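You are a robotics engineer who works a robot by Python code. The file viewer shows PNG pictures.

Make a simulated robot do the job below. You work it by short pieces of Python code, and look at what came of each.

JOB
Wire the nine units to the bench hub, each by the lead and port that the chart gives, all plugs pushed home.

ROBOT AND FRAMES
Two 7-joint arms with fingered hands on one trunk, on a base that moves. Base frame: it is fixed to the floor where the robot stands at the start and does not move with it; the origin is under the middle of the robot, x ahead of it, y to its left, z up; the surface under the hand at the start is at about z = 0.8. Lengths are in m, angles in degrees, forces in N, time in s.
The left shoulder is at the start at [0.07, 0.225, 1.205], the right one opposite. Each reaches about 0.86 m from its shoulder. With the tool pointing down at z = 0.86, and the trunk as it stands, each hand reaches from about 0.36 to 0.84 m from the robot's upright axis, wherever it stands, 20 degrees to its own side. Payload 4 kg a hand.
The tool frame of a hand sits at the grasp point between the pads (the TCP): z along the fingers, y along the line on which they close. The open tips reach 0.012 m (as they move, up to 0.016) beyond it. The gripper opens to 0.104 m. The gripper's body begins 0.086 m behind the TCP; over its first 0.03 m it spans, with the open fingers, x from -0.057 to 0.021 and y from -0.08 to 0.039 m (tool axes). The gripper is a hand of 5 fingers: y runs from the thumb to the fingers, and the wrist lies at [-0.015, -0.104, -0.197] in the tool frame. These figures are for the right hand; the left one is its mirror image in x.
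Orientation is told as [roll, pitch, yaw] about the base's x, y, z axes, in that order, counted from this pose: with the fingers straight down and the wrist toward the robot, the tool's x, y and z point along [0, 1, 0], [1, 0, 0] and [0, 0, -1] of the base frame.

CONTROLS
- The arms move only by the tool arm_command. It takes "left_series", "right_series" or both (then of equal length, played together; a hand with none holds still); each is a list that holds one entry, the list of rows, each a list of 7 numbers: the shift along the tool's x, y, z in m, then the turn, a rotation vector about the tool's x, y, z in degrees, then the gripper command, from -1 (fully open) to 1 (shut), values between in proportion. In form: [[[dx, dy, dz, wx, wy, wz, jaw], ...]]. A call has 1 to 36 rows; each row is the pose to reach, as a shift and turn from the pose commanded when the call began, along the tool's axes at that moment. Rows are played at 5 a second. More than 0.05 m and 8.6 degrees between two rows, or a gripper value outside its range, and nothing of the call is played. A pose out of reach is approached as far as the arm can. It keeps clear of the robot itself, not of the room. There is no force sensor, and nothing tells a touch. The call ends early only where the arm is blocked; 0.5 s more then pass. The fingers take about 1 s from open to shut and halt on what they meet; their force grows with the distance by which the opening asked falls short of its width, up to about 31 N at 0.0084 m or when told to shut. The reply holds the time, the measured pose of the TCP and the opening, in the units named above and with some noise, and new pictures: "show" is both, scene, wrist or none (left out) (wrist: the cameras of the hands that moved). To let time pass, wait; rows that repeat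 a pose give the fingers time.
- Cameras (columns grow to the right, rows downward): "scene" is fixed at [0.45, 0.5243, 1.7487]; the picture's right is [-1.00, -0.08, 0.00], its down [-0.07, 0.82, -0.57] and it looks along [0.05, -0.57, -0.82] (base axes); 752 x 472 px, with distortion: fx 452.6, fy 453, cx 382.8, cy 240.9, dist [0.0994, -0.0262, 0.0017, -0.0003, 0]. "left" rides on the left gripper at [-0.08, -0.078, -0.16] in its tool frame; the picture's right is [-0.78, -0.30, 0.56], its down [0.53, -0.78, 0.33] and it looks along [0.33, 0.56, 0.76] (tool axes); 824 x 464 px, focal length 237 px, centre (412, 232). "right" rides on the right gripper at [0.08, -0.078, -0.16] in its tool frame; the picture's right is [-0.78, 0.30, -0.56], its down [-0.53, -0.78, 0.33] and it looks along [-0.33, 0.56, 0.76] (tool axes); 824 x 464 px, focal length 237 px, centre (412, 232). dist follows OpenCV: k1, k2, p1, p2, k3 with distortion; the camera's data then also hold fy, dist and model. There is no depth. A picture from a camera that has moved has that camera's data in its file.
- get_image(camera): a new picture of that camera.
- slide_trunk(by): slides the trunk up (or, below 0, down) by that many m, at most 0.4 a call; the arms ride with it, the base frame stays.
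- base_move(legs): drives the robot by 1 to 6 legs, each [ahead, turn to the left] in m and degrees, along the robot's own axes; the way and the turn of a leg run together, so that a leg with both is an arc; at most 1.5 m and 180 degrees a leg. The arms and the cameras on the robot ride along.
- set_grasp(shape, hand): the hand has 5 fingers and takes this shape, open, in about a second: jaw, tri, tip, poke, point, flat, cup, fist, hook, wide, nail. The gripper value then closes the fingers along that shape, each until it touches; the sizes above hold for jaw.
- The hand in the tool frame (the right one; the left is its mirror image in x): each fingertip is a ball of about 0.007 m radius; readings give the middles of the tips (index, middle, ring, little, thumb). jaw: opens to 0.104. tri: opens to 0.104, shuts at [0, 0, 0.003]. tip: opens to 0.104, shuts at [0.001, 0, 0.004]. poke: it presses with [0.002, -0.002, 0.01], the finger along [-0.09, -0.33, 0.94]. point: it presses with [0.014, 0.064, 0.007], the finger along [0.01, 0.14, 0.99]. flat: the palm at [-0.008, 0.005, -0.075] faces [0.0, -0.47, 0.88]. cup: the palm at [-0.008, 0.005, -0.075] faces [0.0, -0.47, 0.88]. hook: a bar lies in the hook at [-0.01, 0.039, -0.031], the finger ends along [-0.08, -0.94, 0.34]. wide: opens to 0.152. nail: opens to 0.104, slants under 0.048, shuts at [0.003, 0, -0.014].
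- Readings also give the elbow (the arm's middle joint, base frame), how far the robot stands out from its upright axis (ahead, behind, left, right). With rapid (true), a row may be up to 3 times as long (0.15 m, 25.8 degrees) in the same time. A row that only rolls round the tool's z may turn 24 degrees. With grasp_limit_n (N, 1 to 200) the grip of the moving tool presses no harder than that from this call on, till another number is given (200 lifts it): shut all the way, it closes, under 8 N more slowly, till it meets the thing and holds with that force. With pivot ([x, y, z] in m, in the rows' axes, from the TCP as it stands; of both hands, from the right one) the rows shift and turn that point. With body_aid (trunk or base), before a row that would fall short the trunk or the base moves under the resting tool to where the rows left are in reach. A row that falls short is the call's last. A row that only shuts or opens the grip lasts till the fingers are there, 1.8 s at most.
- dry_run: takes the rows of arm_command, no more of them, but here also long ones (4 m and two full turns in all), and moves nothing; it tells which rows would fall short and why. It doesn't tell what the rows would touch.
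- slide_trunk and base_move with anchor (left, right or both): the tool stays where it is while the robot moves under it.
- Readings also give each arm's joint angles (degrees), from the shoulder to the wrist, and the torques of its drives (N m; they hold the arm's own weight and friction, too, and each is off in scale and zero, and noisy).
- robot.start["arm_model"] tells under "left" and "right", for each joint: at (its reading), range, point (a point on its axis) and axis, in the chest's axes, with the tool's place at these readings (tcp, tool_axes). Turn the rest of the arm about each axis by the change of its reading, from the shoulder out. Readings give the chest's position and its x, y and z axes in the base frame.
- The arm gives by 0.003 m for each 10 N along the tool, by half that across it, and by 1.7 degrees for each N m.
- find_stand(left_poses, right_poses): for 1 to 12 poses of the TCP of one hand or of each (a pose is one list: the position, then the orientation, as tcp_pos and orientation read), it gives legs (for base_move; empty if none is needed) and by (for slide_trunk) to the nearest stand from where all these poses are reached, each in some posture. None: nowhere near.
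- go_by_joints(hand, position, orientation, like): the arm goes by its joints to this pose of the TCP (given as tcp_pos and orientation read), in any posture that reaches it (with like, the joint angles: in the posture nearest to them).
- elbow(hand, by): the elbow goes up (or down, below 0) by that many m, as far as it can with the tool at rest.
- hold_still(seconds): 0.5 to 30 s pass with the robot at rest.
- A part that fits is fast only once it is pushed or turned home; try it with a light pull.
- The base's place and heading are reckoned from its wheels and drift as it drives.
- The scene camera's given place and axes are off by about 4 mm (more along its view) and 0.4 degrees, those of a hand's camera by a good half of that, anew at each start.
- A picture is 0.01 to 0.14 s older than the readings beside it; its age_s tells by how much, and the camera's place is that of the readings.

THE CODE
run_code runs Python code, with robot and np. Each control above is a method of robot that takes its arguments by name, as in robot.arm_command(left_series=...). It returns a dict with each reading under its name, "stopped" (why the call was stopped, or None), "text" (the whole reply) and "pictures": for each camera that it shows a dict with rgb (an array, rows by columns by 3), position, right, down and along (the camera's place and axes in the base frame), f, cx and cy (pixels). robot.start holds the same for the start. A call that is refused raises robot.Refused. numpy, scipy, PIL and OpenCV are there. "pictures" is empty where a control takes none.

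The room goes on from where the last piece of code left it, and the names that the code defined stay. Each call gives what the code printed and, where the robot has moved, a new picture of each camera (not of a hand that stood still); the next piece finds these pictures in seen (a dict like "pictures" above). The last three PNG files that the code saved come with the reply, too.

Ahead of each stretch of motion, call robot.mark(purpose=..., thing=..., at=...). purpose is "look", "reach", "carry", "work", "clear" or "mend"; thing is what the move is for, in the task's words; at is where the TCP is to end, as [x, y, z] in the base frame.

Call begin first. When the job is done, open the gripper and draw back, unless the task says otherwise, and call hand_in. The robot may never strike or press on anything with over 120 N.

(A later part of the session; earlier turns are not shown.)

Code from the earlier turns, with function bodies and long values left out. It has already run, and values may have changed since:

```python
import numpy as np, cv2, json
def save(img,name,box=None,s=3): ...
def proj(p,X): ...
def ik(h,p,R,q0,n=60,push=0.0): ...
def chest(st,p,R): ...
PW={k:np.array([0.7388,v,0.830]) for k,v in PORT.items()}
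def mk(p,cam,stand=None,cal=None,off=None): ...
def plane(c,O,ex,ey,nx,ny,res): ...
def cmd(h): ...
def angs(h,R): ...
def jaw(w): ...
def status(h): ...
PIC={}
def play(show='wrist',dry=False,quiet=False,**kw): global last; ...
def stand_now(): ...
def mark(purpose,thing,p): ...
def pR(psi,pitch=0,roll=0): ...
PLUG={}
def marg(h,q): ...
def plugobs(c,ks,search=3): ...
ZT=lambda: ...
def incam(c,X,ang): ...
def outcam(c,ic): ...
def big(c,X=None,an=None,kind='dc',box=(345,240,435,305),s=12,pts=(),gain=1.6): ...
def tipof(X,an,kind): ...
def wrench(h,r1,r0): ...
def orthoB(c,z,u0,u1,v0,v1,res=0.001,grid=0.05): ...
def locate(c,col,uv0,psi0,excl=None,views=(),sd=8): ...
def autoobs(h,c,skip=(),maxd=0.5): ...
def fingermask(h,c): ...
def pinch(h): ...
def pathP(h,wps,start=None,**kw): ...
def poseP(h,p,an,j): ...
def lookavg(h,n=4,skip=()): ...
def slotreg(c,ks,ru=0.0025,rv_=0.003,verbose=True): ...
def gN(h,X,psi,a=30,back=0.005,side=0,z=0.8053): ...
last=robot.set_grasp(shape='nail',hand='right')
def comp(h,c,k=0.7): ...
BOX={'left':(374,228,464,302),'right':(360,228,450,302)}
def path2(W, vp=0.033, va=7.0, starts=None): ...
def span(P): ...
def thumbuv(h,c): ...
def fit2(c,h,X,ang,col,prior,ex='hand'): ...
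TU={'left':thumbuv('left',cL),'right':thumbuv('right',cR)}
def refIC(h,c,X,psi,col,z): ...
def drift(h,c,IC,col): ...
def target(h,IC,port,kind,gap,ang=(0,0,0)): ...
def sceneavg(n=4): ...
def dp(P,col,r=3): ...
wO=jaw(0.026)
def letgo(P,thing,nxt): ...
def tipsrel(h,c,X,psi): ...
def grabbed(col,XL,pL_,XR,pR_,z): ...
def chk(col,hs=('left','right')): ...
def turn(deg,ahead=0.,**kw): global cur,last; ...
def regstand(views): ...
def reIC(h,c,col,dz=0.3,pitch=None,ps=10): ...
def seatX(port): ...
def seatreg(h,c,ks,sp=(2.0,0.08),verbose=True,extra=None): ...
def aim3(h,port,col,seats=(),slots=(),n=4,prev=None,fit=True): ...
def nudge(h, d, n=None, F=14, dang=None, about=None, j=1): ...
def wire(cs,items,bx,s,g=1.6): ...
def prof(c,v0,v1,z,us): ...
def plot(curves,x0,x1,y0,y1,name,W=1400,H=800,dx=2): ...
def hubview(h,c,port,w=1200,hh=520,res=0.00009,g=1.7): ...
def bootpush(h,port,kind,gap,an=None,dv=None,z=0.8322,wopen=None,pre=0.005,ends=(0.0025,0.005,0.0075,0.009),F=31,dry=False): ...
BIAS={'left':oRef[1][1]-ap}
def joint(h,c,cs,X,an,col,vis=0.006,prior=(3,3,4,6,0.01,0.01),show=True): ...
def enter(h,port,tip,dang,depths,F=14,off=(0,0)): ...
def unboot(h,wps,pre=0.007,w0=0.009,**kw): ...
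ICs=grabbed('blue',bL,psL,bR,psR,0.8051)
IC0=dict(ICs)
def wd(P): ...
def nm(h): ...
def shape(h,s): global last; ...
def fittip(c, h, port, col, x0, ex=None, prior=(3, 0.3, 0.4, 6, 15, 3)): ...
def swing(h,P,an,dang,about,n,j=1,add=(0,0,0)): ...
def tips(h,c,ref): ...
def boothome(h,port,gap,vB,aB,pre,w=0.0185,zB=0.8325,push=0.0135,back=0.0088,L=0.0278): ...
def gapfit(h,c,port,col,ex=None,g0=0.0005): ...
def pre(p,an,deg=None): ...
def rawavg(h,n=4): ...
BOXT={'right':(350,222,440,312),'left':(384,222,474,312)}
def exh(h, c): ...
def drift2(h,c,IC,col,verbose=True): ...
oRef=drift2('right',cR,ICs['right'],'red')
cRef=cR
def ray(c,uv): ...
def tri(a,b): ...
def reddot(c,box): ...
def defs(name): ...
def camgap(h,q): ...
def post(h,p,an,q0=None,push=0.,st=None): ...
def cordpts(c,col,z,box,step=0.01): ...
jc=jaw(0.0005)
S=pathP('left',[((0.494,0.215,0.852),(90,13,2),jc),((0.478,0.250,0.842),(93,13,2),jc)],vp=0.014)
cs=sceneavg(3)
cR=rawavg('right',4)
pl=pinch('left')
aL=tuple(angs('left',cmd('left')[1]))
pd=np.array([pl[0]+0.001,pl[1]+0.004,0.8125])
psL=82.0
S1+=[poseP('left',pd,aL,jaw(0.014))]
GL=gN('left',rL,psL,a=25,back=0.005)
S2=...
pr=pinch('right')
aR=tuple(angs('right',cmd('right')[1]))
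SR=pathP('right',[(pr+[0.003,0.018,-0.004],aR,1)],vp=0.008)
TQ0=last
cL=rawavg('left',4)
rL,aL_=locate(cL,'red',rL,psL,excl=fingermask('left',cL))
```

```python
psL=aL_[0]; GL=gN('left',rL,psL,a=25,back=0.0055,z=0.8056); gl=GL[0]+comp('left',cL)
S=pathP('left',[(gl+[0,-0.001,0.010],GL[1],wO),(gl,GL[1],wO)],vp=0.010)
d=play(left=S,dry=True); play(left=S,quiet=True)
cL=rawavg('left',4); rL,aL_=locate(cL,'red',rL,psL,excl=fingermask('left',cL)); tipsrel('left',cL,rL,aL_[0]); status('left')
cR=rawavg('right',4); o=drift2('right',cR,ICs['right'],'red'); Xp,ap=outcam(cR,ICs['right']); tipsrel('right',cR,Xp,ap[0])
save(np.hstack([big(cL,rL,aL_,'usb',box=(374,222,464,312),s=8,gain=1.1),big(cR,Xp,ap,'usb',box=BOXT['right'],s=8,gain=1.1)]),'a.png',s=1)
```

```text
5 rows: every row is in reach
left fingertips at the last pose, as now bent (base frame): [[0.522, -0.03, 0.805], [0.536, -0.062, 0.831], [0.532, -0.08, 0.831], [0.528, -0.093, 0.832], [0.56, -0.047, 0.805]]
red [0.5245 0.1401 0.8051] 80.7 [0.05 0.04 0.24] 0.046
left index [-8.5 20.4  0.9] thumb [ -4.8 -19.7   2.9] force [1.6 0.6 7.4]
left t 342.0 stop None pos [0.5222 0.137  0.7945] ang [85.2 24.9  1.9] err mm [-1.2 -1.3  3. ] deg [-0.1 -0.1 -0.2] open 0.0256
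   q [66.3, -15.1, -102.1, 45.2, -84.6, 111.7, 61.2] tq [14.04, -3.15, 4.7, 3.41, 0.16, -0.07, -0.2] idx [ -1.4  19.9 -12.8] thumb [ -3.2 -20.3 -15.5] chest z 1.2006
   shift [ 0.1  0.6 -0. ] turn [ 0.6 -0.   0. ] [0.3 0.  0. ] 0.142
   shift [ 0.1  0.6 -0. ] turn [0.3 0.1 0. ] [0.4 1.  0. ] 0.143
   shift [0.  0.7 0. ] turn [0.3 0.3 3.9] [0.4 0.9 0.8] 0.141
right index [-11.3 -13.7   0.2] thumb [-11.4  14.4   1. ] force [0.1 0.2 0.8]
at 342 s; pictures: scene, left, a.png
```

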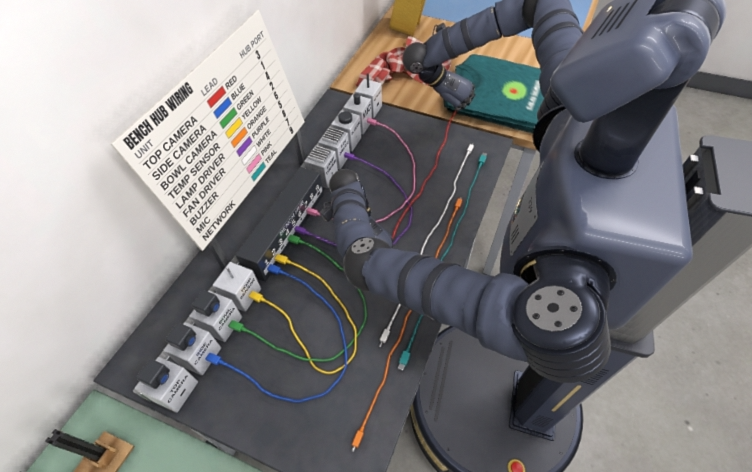

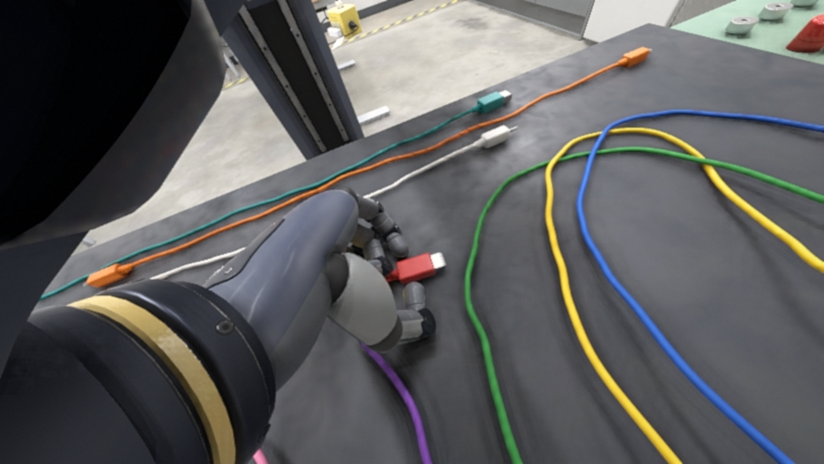

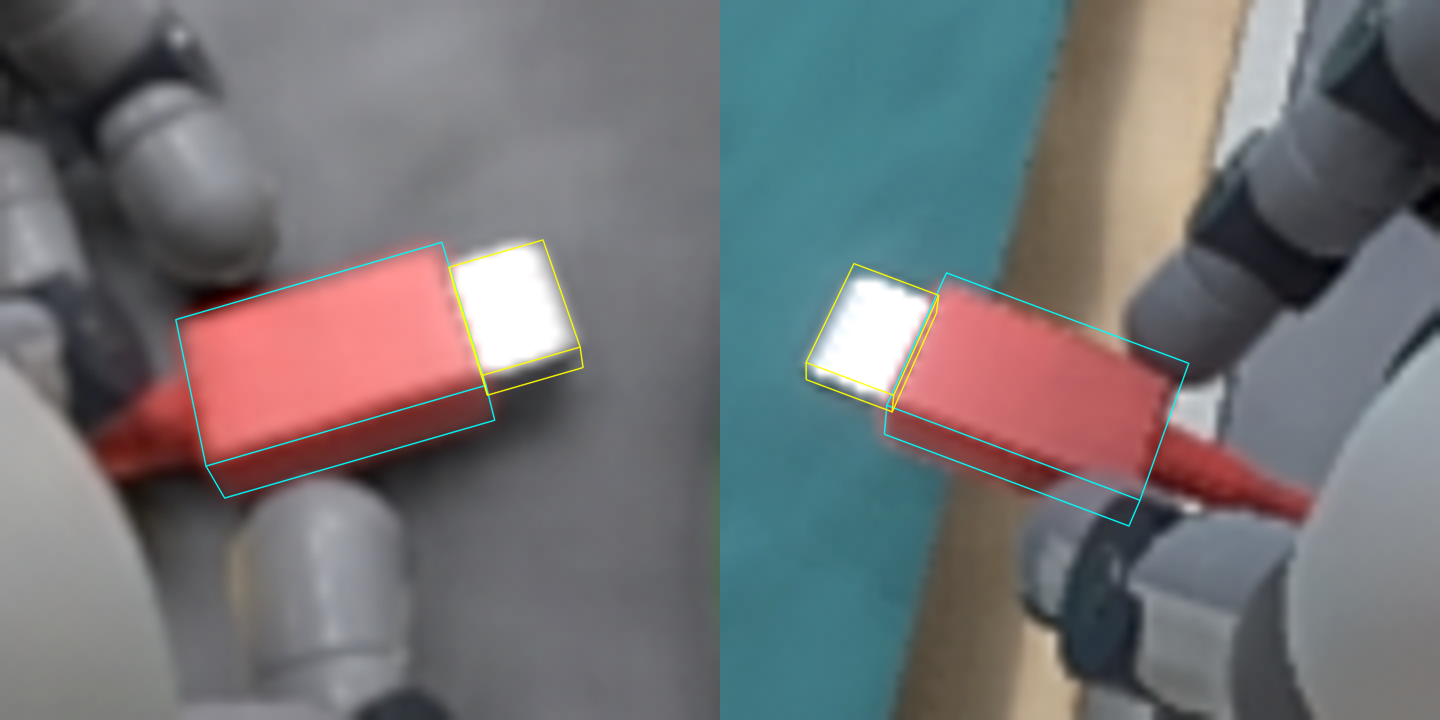

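```python
a2=(83.0,25,2); g2=gl+[0,0.0003,0.0004]
play(left=[poseP('left',g2,a2,jaw(0.021)),poseP('left',g2,a2,1),poseP('left',g2,a2,1)],grasp_limit_n=12,quiet=True)
cL=rawavg('left',6); TU['left']=thumbuv('left',cL)
IC0['left']=ICs['left']=refIC('left',cL,rL,80.7,'red',0.8051); oRefL=drift('left',cL,ICs['left'],'red'); Xp,ap=outcam(cL,ICs['left']); BIAS['left']=oRefL[1][1]-ap; tipsrel('left',cL,Xp,ap[0]); status('left')
save(np.hstack([big(cL,box=BOX['left'],s=8,gain=1.1),big(cL,Xp,ap,'usb',box=BOX['left'],s=8,gain=1.1)]),'a.png',s=1)
BIAS['right']=oRef[1][1]-outcam(cRef,IC0['right'])[1]; print(BIAS)
tL,taL=target('left',ICs['left'],'TOP','usb',0.012); tR,taR=target('right',ICs['right'],'p3','usb',0.012); print(np.round(tL,4),np.round(taL,1),np.round(tR,4),np.round(taR,1))
pl,pr=pinch('left'),pinch('right'); aL=tuple(angs('left',cmd('left')[1])); aR=tuple(angs('right',cmd('right')[1]))
P=path2({'left':[(pl+[0,0,0.022],(82,24,2),1),((0.515,0.20,0.885),(72,24,2),1),((0.545,0.39,0.945),(42,25,2),1),((0.635,0.535,0.885),(10,25,2),1),(tL+[-0.022,0.002,0.008],taL,1),(tL+[-0.008,0.001,0.001],taL,1)],
         'right':[(pr+[0,0.012,0.002],(-95,28,0.5),1),((0.495,-0.365,0.905),(-86,26,0.5),1),((0.545,-0.08,0.965),(-48,25,0.5),1),((0.625,0.135,0.890),(-10,25,0.5),1),(tR+[-0.022,-0.002,0.012],taR,1),(tR+[-0.008,0,0.002],taR,1)]},vp=0.034,va=7)
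print(span(P)); print(wd(P)); d=play(**P,dry=True)
q=last['left_joint angles']; out=[]
for p,R,j in P['left']:
    q,e,_=ik('left',*chest(stand_now(),p,R),q,n=30); out.append((marg('left',q),camgap('left',q)))
print(out)
```

```text
left [0.5226 0.1397 0.8051] 82.0 0.077 in tool [ -6.6   0.2 -10.1]
   shift [0. 0. 0.] turn [ 0.  0. -0.] [0.2 0.  0. ] 0.077
   shift [ 0.  -0.3  0.6] turn [-2.9  5.6 -0. ] [0.4 0.7 0. ] 0.072
   shift [-0.  -0.5  1. ] turn [-2.7  5.1 -2.7] [0.4 0.7 0.6] 0.07
left index [-5.6 13.9  3.3] thumb [ -5.5 -15.6   4.3] force [1.3 0.3 3.6]
left t 343.1 stop None pos [0.5227 0.138  0.7919] ang [83.3 24.9  1.8] err mm [-0.9 -0.6 -0. ] deg [-0.1 -0.2  0.3] open 0.0155
   q [66.4, -14.9, -102.7, 46.6, -85.1, 111.6, 60.4] tq [14.88, -3.8, 5.49, 2.89, 0.18, 0.55, -0.15] idx [ -3.   14.3 -15. ] thumb [ -3.2 -15.1 -16.9] chest z 1.2005
{'left': array([-2.90894820e+00,  5.61935524e+00, -3.45512294e-04]), 'right': array([9.56123264e-01, 2.61657087e+00, 7.77431246e-05])}
[0.6974 0.5456 0.8333] [ 1.3 24.8  1.7] [0.6928 0.1714 0.8337] [ 0.1 25.   0.5]
[0.59  0.574 0.57  0.565 0.557 0.547 0.536 0.525 0.514 0.503 0.491 0.48
 0.47  0.461 0.451 0.442 0.433 0.424 0.414 0.404 0.393 0.382 0.377 0.375]
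[0.389 0.368 0.352 0.337 0.318 0.299 0.281 0.262 0.245 0.228 0.213 0.2
 0.188 0.178 0.17  0.165 0.162 0.16  0.16  0.161 0.163 0.169 0.167 0.165]
24 rows: every row is in reach
left fingertips at the last pose, as now bent (base frame): [[0.832, 0.315, 0.836], [0.801, 0.305, 0.866], [0.783, 0.307, 0.865], [0.771, 0.311, 0.866], [0.823, 0.288, 0.837]]
right fingertips at the last pose, as now bent (base frame): [[0.701, -0.066, 0.836], [0.674, -0.041, 0.888], [0.657, -0.033, 0.886], [0.646, -0.029, 0.887], [0.71, -0.04, 0.837]]
[(2.1, 0.054), (0.2, 0.051), (0.0, 0.049), (0.0, 0.051), (0.0, 0.054), (0.0, 0.058), (0.0, 0.062), (0.0, 0.066), (0.0, 0.07), (0.0, 0.075), (0.3, 0.08), (1.0, 0.085), (2.2, 0.09), (4.0, 0.095), (6.7, 0.099), (10.4, 0.103), (14.7, 0.105), (19.7, 0.105), (20.0, 0.105), (18.7, 0.105), (17.6, 0.105), (16.9, 0.105), (17.2, 0.105), (17.6, 0.105)]
at 343 s; pictures: scene, left, a.png
```

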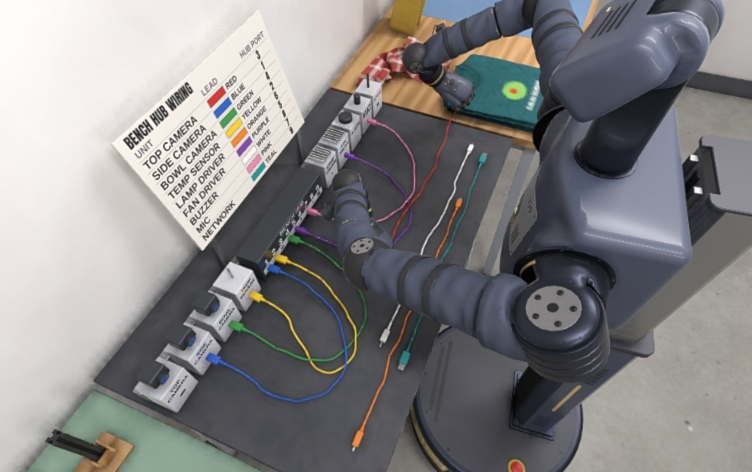

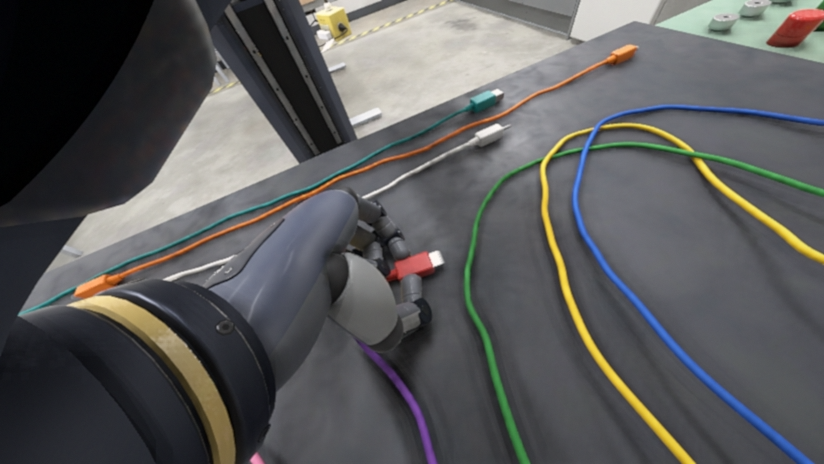

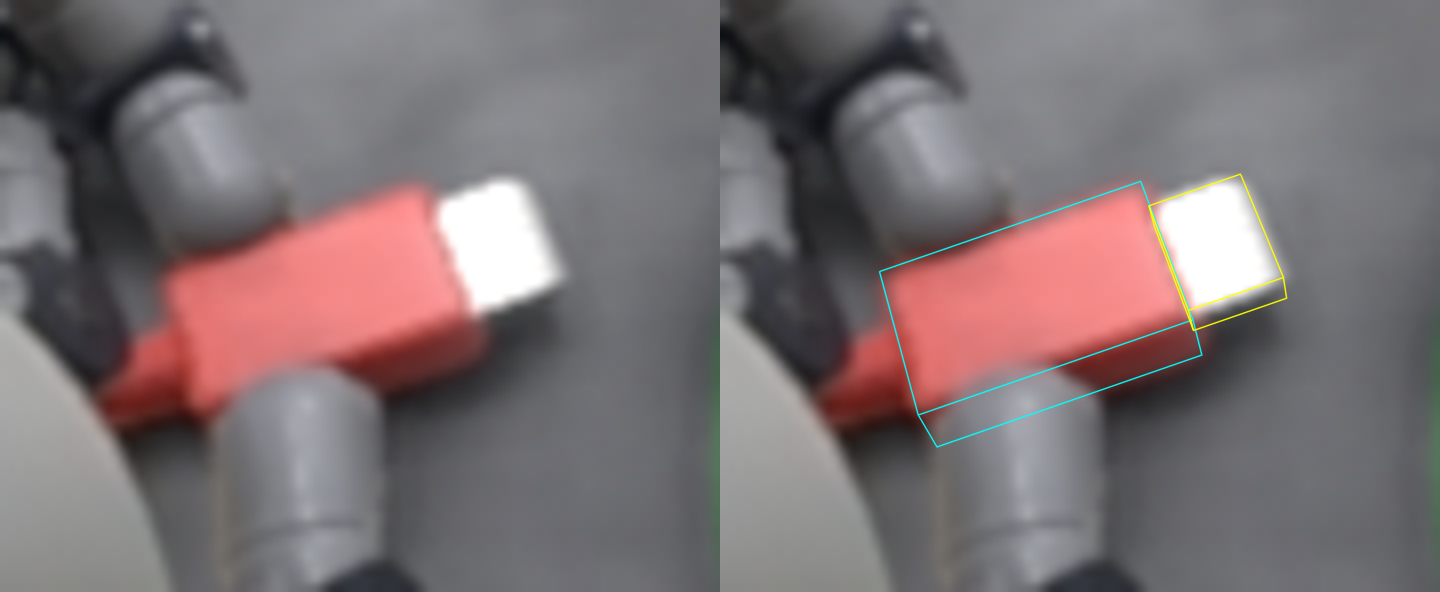

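```python
r_=robot.get_image(camera='left'); print({k:r_[k] for k in r_ if k in('clock','left_opening','left_fingertips','right_opening','right_fingertips')}); print(list(r_))
cL=rawavg('left',6); TU['left']=thumbuv('left',cL); o=drift('left',cL,ICs['left'],'red')
save(np.hstack([big(cL,box=BOX['left'],s=8,gain=1.1),big(cL,Xp,ap,'usb',box=BOX['left'],s=8,gain=1.1)]),'a.png',s=1)
```

```text
{}
['stopped', 'text', 'taken', 'pictures']
   shift [-0.  0.  0.] turn [-0.  0. -0.] [0.2 0.  0. ] 0.077
   shift [ 0.  -0.3  0.5] turn [-2.8  5.4 -0. ] [0.4 0.7 0. ] 0.073
   shift [-0.  -0.5  0.9] turn [-2.6  5.  -2.8] [0.4 0.7 0.6] 0.071
at 343 s; pictures: a.png
```

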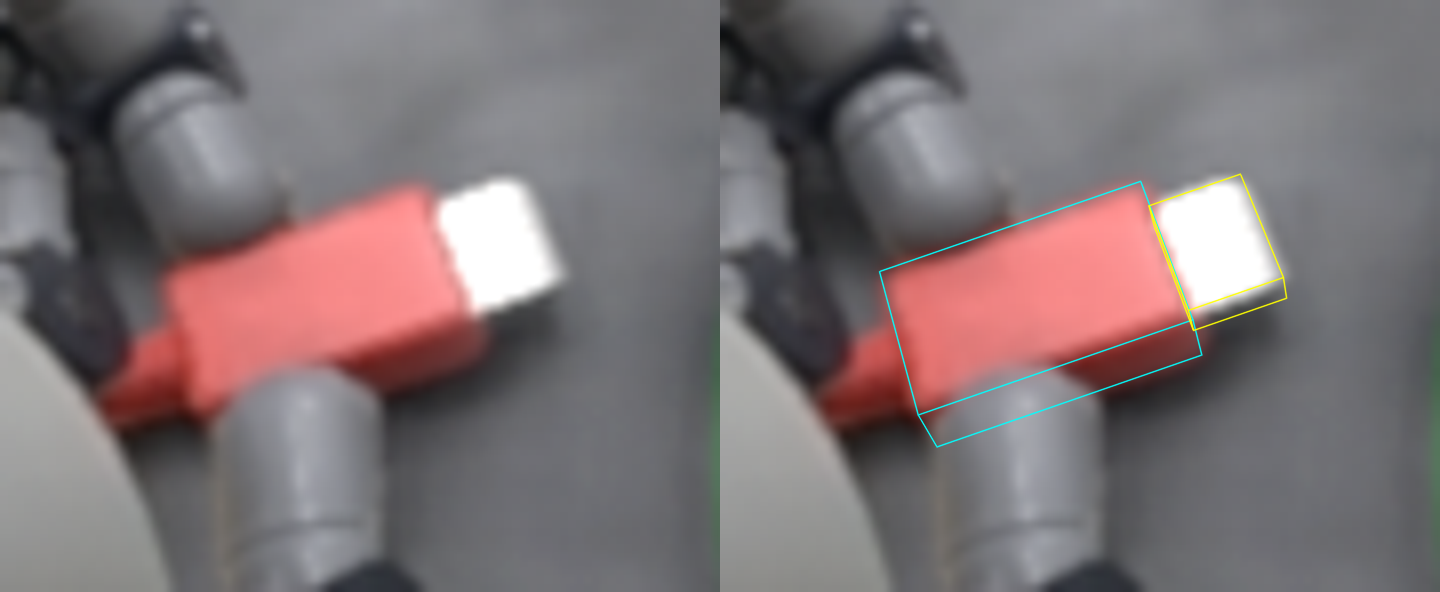

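```python
PLUG['redL']['moved']=True
P=path2({'left':[(pl+[0,0.002,0.020],(82,23,2),1),((0.510,0.215,0.875),(72,18,2),1),((0.540,0.39,0.94),(42,22,2),1),((0.635,0.535,0.885),(10,25,2),1),(tL+[-0.020,0.002,0.008],taL,1),(tL+[0,0.001,0.001],taL,1)],
         'right':[(pr+[0,0.012,0.002],(-95,28,0.5),1),((0.495,-0.355,0.905),(-86,26,0.5),1),((0.545,-0.08,0.965),(-48,25,0.5),1),((0.625,0.14,0.895),(-10,25,0.5),1),(tR+[-0.026,-0.001,0.016],taR,1),(tR+[-0.008,0,0.002],taR,1)]},vp=0.034,va=7)
print(span(P).max(),wd(P).min()); d=play(**P,dry=True)
if 'every row' in d['text']:
    mark('carry','red lead',P['left'][-1][0]); play(**P,grasp_limit_n=11); TQ0=last
    cR=lookavg('right',4); oR=drift2('right',cR,ICs['right'],'red'); Xp,ap=outcam(cR,ICs['right']); tipsrel('right',cR,Xp,ap[0])
    c,o,pv=aim3('left','TOP','red',seats=['SIDE','BOWL'],slots=['TOP'],n=6); slotreg(c,['TOP'])
    XL,aL2=outcam(c,ICs['left']); tipsrel('left',c,XL,aL2[0])
    save(np.hstack([big(c,XL,aL2,'usb',box=(374,222,464,312),s=8,gain=1.1),big(cR,Xp,ap,'usb',box=BOXT['right'],s=8,gain=1.3)]),'b.png',s=1)
```

```text
0.591 0.155
24 rows: every row is in reach
left fingertips at the last pose, as now bent (base frame): [[0.84, 0.312, 0.836], [0.809, 0.302, 0.866], [0.79, 0.305, 0.865], [0.779, 0.308, 0.866], [0.831, 0.286, 0.837]]
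right fingertips at the last pose, as now bent (base frame): [[0.701, -0.066, 0.836], [0.674, -0.041, 0.888], [0.657, -0.033, 0.886], [0.646, -0.029, 0.887], [0.71, -0.04, 0.837]]
left t 348.4 stop None pos [0.7013 0.5483 0.8216] ang [ 1.5 24.9  1.7] err mm [0.  1.2 1.4] deg [ 0.  -0.1  0.2] open 0.0117
   q [88.1, 38.4, -127.4, 81.9, -134.1, 68.8, -20.0] tq [18.3, 2.83, 7.08, 0.62, -0.85, 0.76, 0.02] idx [ -2.7  12.4 -14.1] thumb [ -2.6 -13.6 -14.8] chest z 1.2036
right t 348.4 stop None pos [0.6824 0.1711 0.8399] ang [ 0.  25.1  0.6] err mm [ 0.9 -0.2  1.8] deg [ 0.1 -0.1 -0.1] open 0.0114
   q [76.4, -7.9, -107.8, 62.2, -121.5, 104.5, 0.7] tq [16.72, -1.46, 7.24, 0.75, -0.83, 0.52, 0.01] idx [ 0.6 11.7  4.6] thumb [  2.6 -14.3   2.6] chest z 1.2036
pnp ['p3', 'p6', 'p8', 'p9', 'LAMP'] drop [] [-1.2   2.18 -0.35 -0.03 -0.04 -0.03] [0.28 0.26 0.39] 0.12
   shift [0.3 1.2 0. ] turn [-1.7  0.  -0. ] [0.3 0.  0. ] 0.045
   shift [0.4 1.3 0.1] turn [-0.5  3.6 -0. ] [0.4 1.1 0. ] 0.043
   shift [0.4 1.3 0.1] turn [-0.5  3.6 -0.7] [0.4 1.1 1. ] 0.043
right index [-11.1 -12.4   0.8] thumb [-10.2  13.6   3.7] force [0. 0. 0.]
Traceback (most recent call last):
  File "code128", line 9, in fit2
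    x,sd=gn(rs,x,n=7,eps=0.02,rob=1.0)
         ~~^^^^^^^^^^^^^^^^^^^^^^^^^^^
  File "code19", line 5, in gn
    r0=rs(x); J=np.array([(rs(x+eps*np.eye(len(x))[i])-r0)/eps for i in range(len(x))]).T
  File "code128", line 8, in <lambda>
    rs=lambda x:np.r_[res2(c,*f(x),dim,w,SGC[h],kind)/0.1,x/prior]
                      ~~~~^^^^^^^^^^^^^^^^^^^^^^^^^^^
  File "code126", line 16, in res2
    G,f=win; M=layers2(c,X,R,dim,G,sg,kind); Pn=np.array([[0.7,-1,0,0,0,0,0],[0.8,0,-1,0,0,0,0],[0,0,0,0,1,0,0],[0,0,0,0,0.7,-1.5,0],[0,0,0,0,0,0,3]])*0.3
    ^^^
TypeError: cannot unpack non-iterable NoneType object
at 348 s; pictures: scene, right, left
```

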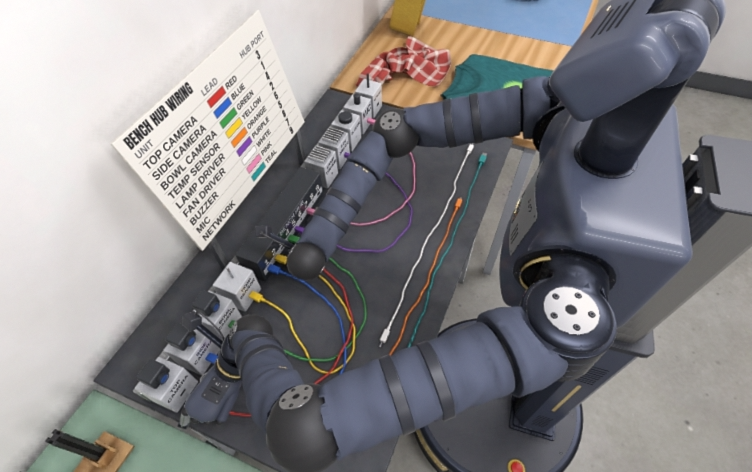

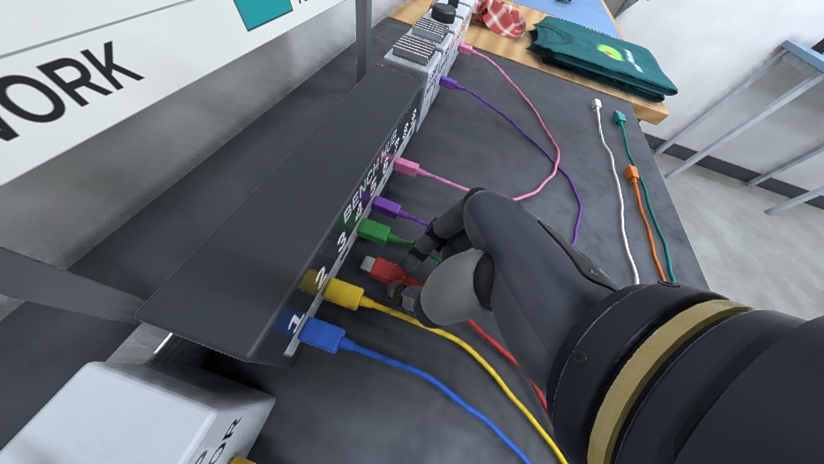

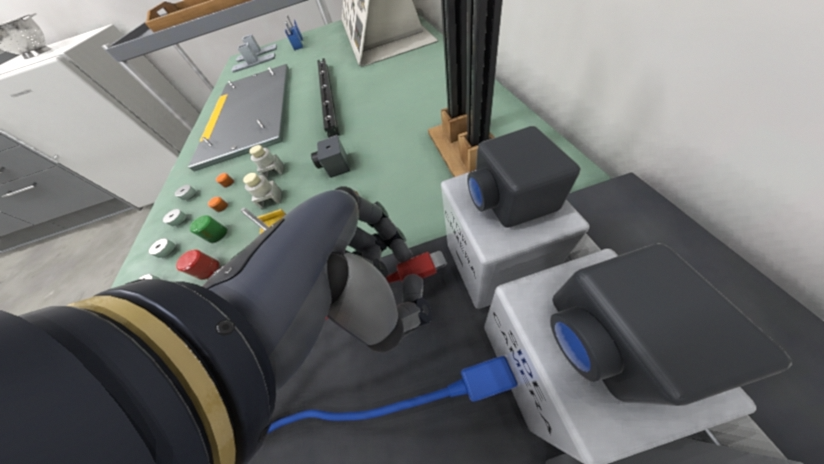

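```python
cL=rawavg('left',4); cR=rawavg('right',4)
regstand([('left',PIC['left'],autoobs('left',cL)),('right',PIC['right'],autoobs('right',cR))])
c,o,pv=aim3('left','TOP','red',seats=['SIDE'],slots=['TOP'],n=6); slotreg(c,['TOP'])
XL,aL2=outcam(c,ICs['left']); tipsrel('left',c,XL,aL2[0])
cs=sceneavg(8); csr=slotreg(cs,['TOP']); X0,a0=o[1][0],o[1][1]-BIAS['left']
for vis in(0.004,0.006):
    Xj,aj=joint('left',c,csr,X0,a0,'red',vis); print(np.round((Xj-PW['TOP'])*1e3,1),np.round(aj,1),'tip',np.round((tipof(Xj,aj,'usb')-PW['TOP'])*1e3,1))
u=proj(cs,[o[0][0]])[0]; bx=(int(u[0])-22,int(u[1])-20,int(u[0])+18,int(u[1])+20)
save(np.hstack([big(cs,box=bx,s=14,gain=1.2),wire(csr,[(Xj,aj,'usb')],bx,14,g=1.2),big(c,XL,aL2,'usb',box=(380,232,450,302),s=8,gain=1.1)]),'s.png',s=1)
```

```text
left [ 0.24 -0.12 -0.04  0.    0.01 -0.  ] {'TOP': [-0.01, 0.01]}
right [ 0.12  0.47  0.61 -0.06 -0.02 -0.02] {'p3': [-0.05, -0.02], 'p6': [0.01, 0.02], 'p8': [0.0, -0.03], 'p9': [0.01, 0.21], 'LAMP': [0.05, -0.24]}
stand [-1.45  2.04 -0.15] [0.74 1.15 0.09]
slots {'TOP': (np.float64(-0.3), np.float64(-0.4), 34)} -> [-0.3 -0.4  0. ]
left pred tip [-12.2   5.1   1. ] [ 0.2 -0.1  0.1] true-cmd [-0.6  1.6  0. ] force [0. 0. 0.] open 0.0117
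   shift [ 1.  -2.1 -0. ] turn [ 4.  0. -0.] [0.2 0.  0. ] 0.05
   shift [ 1.1 -2.  -0.1] turn [0.2 8.6 0. ] [0.5 0.9 0. ] 0.043
   shift [ 1.1 -2.  -0.2] turn [0.1 8.7 0.7] [0.5 0.9 1.6] 0.043
   tip [-11.3   4.6   1. ] [ 4.2 -0.1  0.1]
   tip [-11.4   3.1   4.3] [0.4 8.5 0.1]
slots {'TOP': (np.float64(-0.0), np.float64(-0.0), 34)} -> [-0. -0.  0.]
left index [-5.4 12.   2.3] thumb [ -5.2 -14.    2.1] force [0. 0. 0.]
slots {'TOP': (np.float64(-0.0), np.float64(-0.2), 59)} -> [-0.  -0.2  0. ]
joint [ 0.1  0.5 -1.  -0.4  0.  -0. ] [0.  0.2 0.4 0.2 0.  0. ] 63 rms 0.11
[-34.1   3.5  -0.1] [2.9 2.9 0.1] tip [-11.2   4.7   1.1]
joint [ 0.1  0.4 -0.7 -0.4  0.  -0. ] [0.  0.2 0.4 0.2 0.  0. ] 79 rms 0.14
[-34.1   3.4   0.2] [2.9 2.9 0.1] tip [-11.2   4.5   1.4]
at 348 s; pictures: a.png, s.png
```

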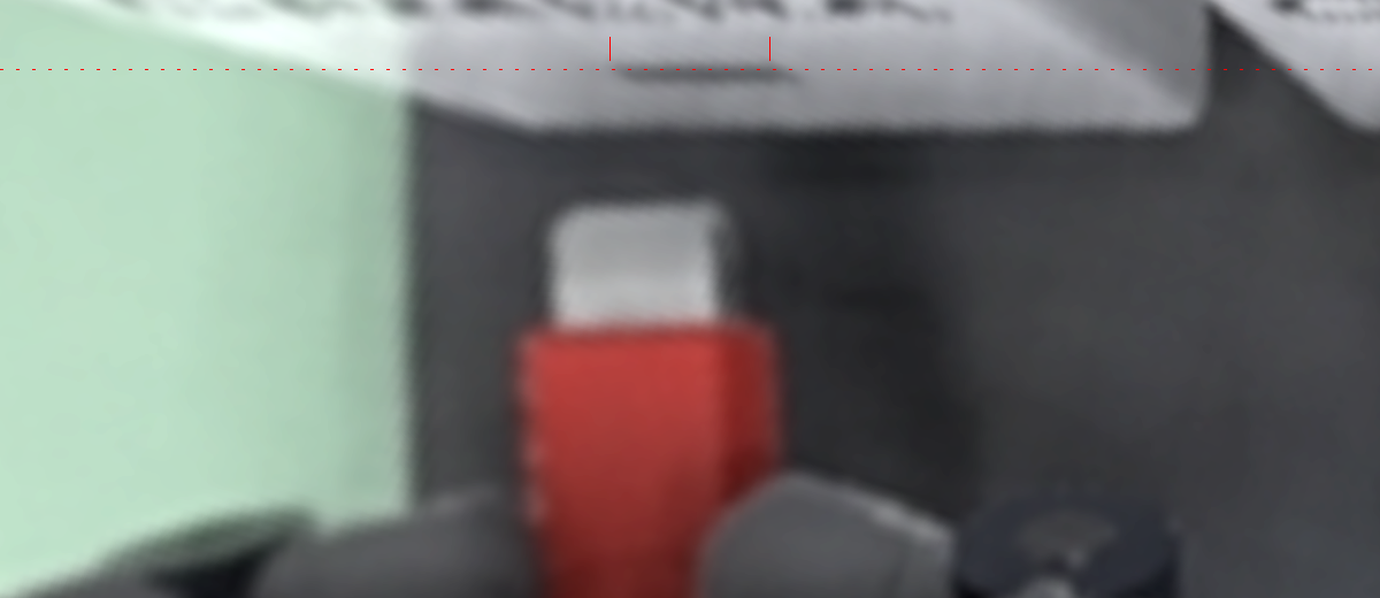

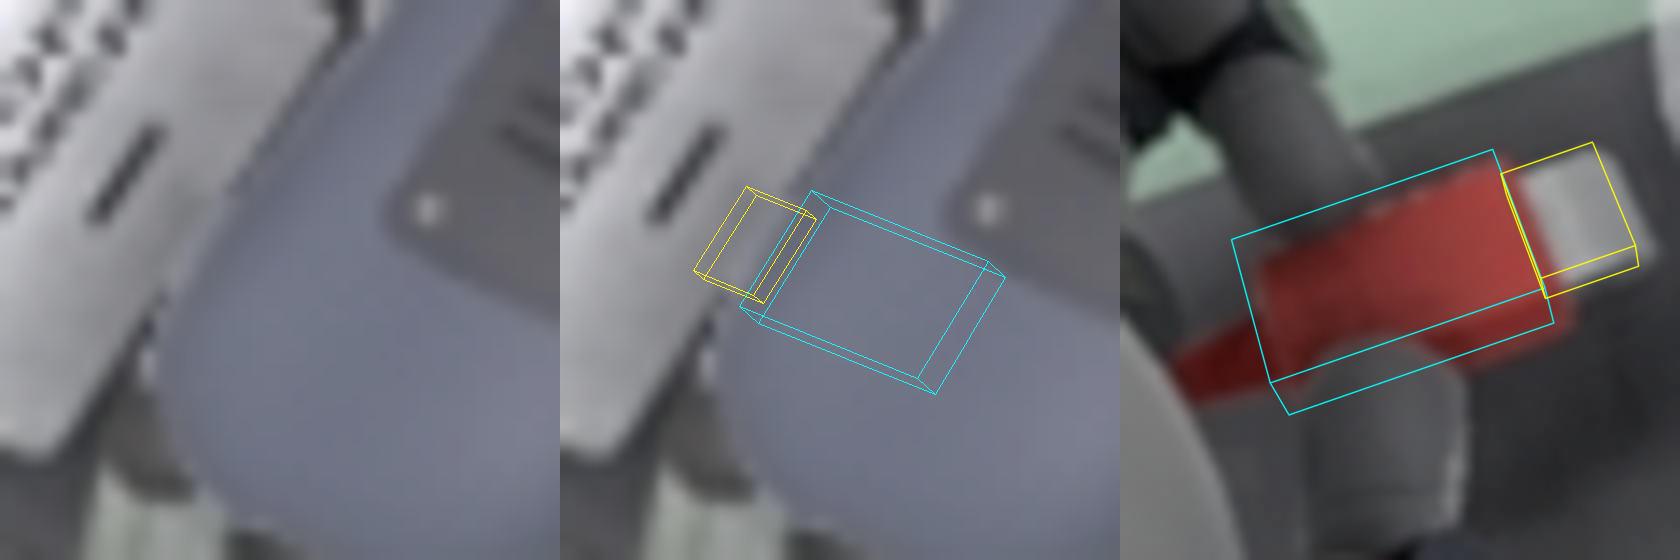

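```python
cs=sceneavg(30); csr=slotreg(cs,['TOP'])
def tipview(cc,port,z,res=0.00006,w=700,hh=620,lo=None,hi=None):
    X=PW[port]; im=plane(cc,[X[0]-0.010,X[1],X[2]+z],[0,-1,0],[-1,0,0],w,hh,res).astype(float)
    lo=np.percentile(im,25) if lo is None else lo; hi=np.percentile(im,95) if hi is None else hi; im=np.clip((im-lo)/(hi-lo)*255,0,255).astype(np.uint8).copy()
    for dv in range(-15,16,5):
        x=int(w/2-dv*1e-3/res); cv2.line(im,(x,0),(x,14),(255,0,0),1); cv2.putText(im,str(dv),(x+2,26),0,0.45,(255,0,0),1)
    for du in range(-25,6,5):
        y=int(hh/2-(du+10)*1e-3/res); cv2.line(im,(0,y),(14,y),(255,0,0),1); cv2.putText(im,str(du),(16,y+4),0,0.45,(255,0,0),1)
    return im
print(np.round(csr['position'],3),np.round(c['position'],3))
save(np.hstack([tipview(csr,'TOP',0.003,lo=100,hi=190),tipview(c,'TOP',0.003,lo=30,hi=170)]),'a.png',s=1)
for pr in([3,2,4,10,10,0.01],):
    print([np.round(v,4) for v in fit2(c,'left',*o[1],'red',pr)])
```

```text
slots {'TOP': (np.float64(-0.0), np.float64(-0.2), 59)} -> [-0.  -0.2  0. ]
[0.259 0.642 1.748] [0.709 0.466 0.998]
[array([0.7038, 0.5494, 0.8314]), array([0.4375, 8.3804, 0.081 ]), array([0.0519, 0.3364, 0.6212, 0.461 , 0.8904, 0.01  ]), np.float64(0.0427)]
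at 348 s; pictures: a.png
```

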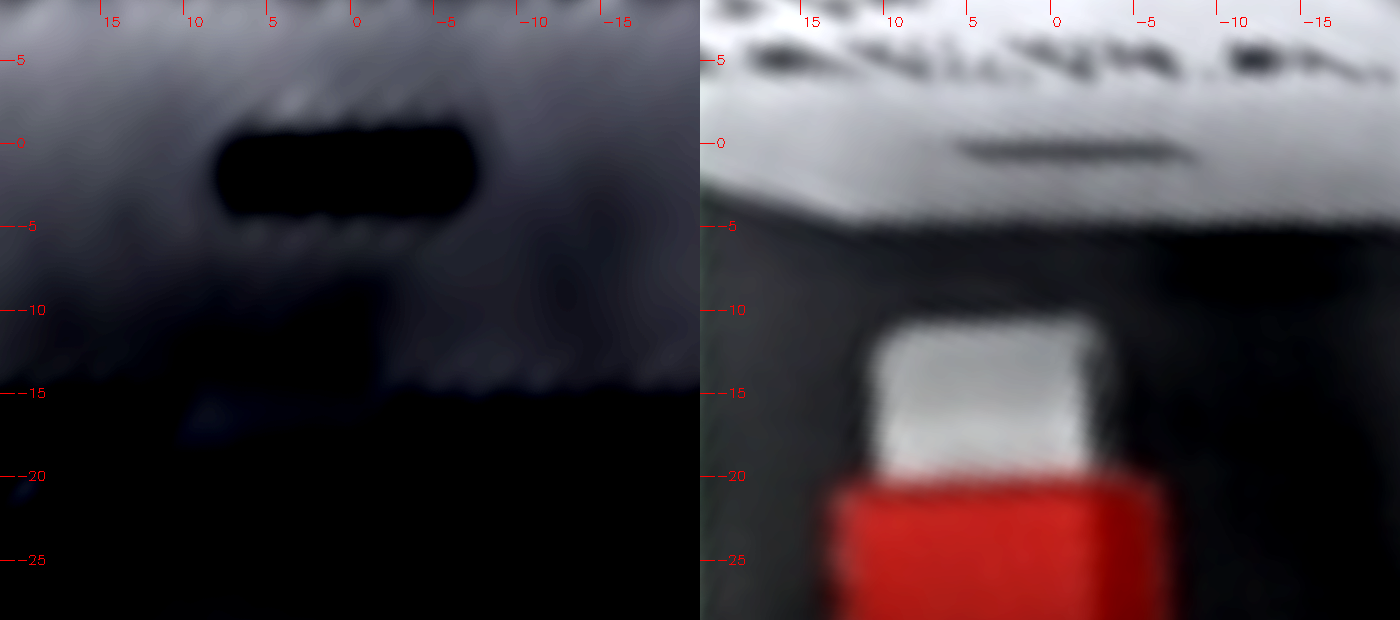

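```python
save(np.hstack([tipview(csr,'TOP',0.003,lo=45,hi=135),tipview(c,'TOP',0.003,lo=30,hi=170)]),'a.png',s=1)
def prof(cc,port,z,du,dvs):
    uv=proj(cc,np.c_[np.full(len(dvs),PW[port][0]+du*1e-3),PW[port][1]+dvs*1e-3,np.full(len(dvs),PW[port][2]+z)])-0.5
    return cv2.remap(cc['rgb'].astype(np.float32).mean(-1),uv[None,:,0].astype(np.float32),uv[None,:,1].astype(np.float32),cv2.INTER_CUBIC)[0]
dvs=np.arange(16,-8.1,-1.0); print(dvs.astype(int))
for du in(-8,-10,-12,-14,-16,-17,-18): print(du,np.round(prof(csr,'TOP',0.003,du,dvs)).astype(int))
print('slot',np.round(prof(csr,'TOP',0.0,0,dvs)).astype(int))
for du in(-13,-17): print('L',du,np.round(prof(c,'TOP',0.003,du,dvs)).astype(int))
```

```text
[16 15 14 13 12 11 10  9  8  7  6  5  4  3  2  1  0 -1 -2 -3 -4 -5 -6 -7
 -8]
-8 [112 111 111 110 109 109 108 106 106 106 107 108 107 106 106 104 103 103
 104 107 110 111 112 113 112]
-10 [106 106 106 106 104 104 103 102 101 102 102 103 102 100  98  97  96  98
 102 106 108 109 110 110 111]
-12 [104 104 103 103 102 100  98  96  96  96  96  96  95  93  92  92  94  98
 104 107 110 110 110 112 113]
-14 [101 103  99 100  99  98  96  97  97  96  97  96  95  94  94  94  94  98
 104 107 106 110 111 111 113]
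-16 [ 72  72  79  81  81  87  98 104 104 103 102 101 100  99  99  98  99  98
  96  87  85  86  86  90  91]
-17 [ 52  60  77  77  75  88 101 105 104 102 100  98  98  97  96  96  96  94
  91  81  77  75  75  81  80]
-18 [ 52  70  86  82  81  92  99 100  99  96  93  93  92  90  89  90  90  89
  86  80  76  74  77  80  76]
slot [126 127 126 124 123 123 123 121 109  85  63  50  46  48  47  46  49  48
  50  51  50  51  64  83 104]
L -13 [ 56  56  54  52  49  62 101 119 120 117 116 116 116 114 113 112 113 110
  80  60  47  37  38  37  36]
L -17 [ 54  53  51  50  46  62 112 136 134 133 133 135 136 134 133 133 136 140
 104  56  41  33  33  32  30]
at 348 s; pictures: a.png
```

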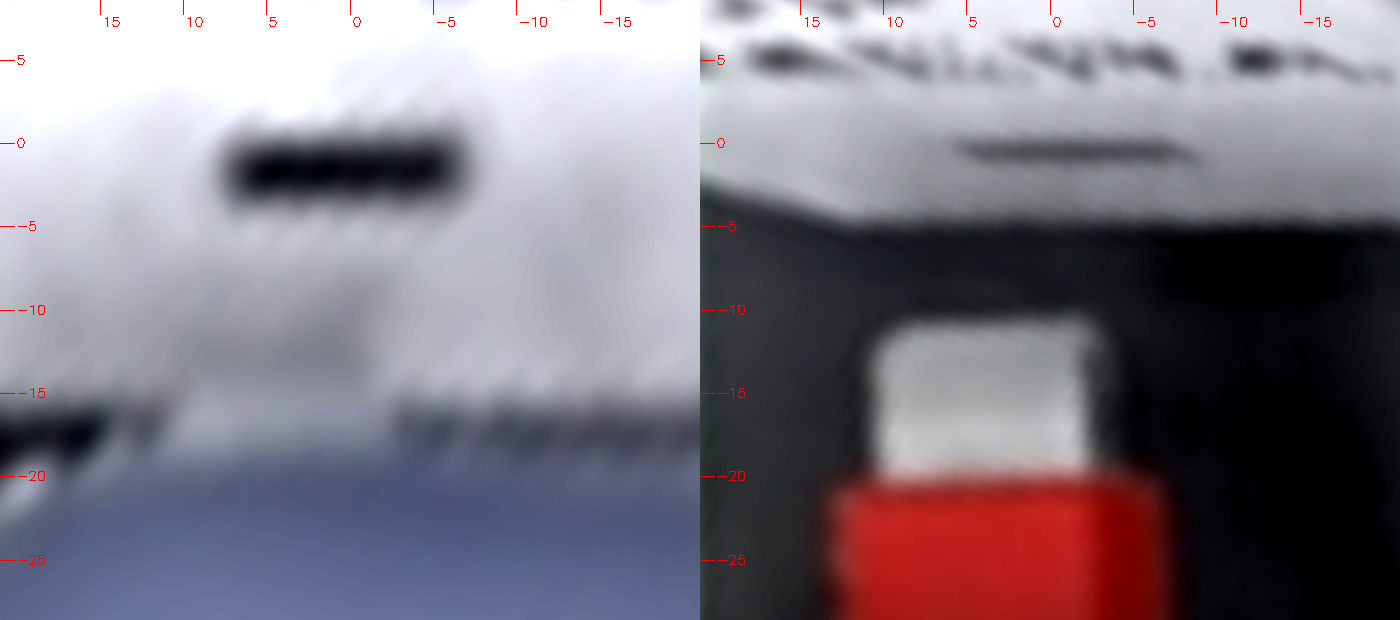

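```python
aN=np.array([2.7,3.2,0]); Ttip=PW['TOP']+np.array([-11.3,4.45,0.8])*1e-3; XN=Ttip-pR(*aN)[:,0]*(0.0135+0.0095); ICs['left']=incam(c,XN,aN)
oo=drift('left',c,ICs['left'],'red')
mark('work','red lead, TOP CAMERA',cmd('left')[0]+[0.021,-0.004,0])
p0,R0=cmd('left'); S=[]
for t in(0.35,0.7,0.92,1.0):
    D=pR(-1.2*t,-3*t,0); S.append((Ttip+np.array([7.3,-4.35,-0.5])*1e-3*t+D@(p0-Ttip),D@R0,1))
play(left=S,grasp_limit_n=13,quiet=True); TQ0=last
c,o,pv=aim3('left','TOP','red',seats=['SIDE'],slots=['TOP'],n=6,prev=pv); slotreg(c,['TOP'])
cs=sceneavg(20); csr=dict(cs); csr['position']=cs['position']+[0,0.0002,0]
save(np.hstack([tipview(csr,'TOP',0.0025,lo=45,hi=135),tipview(c,'TOP',0.0025,lo=30,hi=170)]),'s.png',s=1)
```

```text
shift [ 0.2  0.4 -0. ] turn [ 0.1  0.  -0. ] [0.2 0.  0. ] 0.045
   shift [0.1 0.3 0.1] turn [-2.1  5.   0. ] [0.5 0.9 0. ] 0.043
   shift [0.1 0.3 0.1] turn [-2.3  5.3  1.2] [0.5 0.9 1.7] 0.043
slots {'TOP': (np.float64(-0.2), np.float64(0.4), 13)} -> [-0.2  0.4  0. ]
left pred tip [-4.6 -0.4  0.6] [ 1.5  0.3 -0.1] true-cmd [-1.1  1.   0.4] force [0. 0. 0.] open 0.0119
   shift [-0.   0.2 -0. ] turn [-0.7  0.   0. ] [0.2 0.  0. ] 0.054
   shift [-0.1  0.3 -0.1] turn [-3.1  4.7  0. ] [0.5 0.9 0. ] 0.054
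   shift [-0.   0.2 -0. ] turn [-5.   8.9  8.2] [0.5 0.9 1.5] 0.051
   tip [-4.6 -0.5  0.6] [ 0.8  0.3 -0.1]
   tip [-4.7 -1.4  2.4] [-1.5  5.  -0.1]
slots {'TOP': (np.float64(-0.0), np.float64(-0.0), 13)} -> [-0. -0.  0.]
at 350 s; pictures: scene, left, a.png, s.png
```

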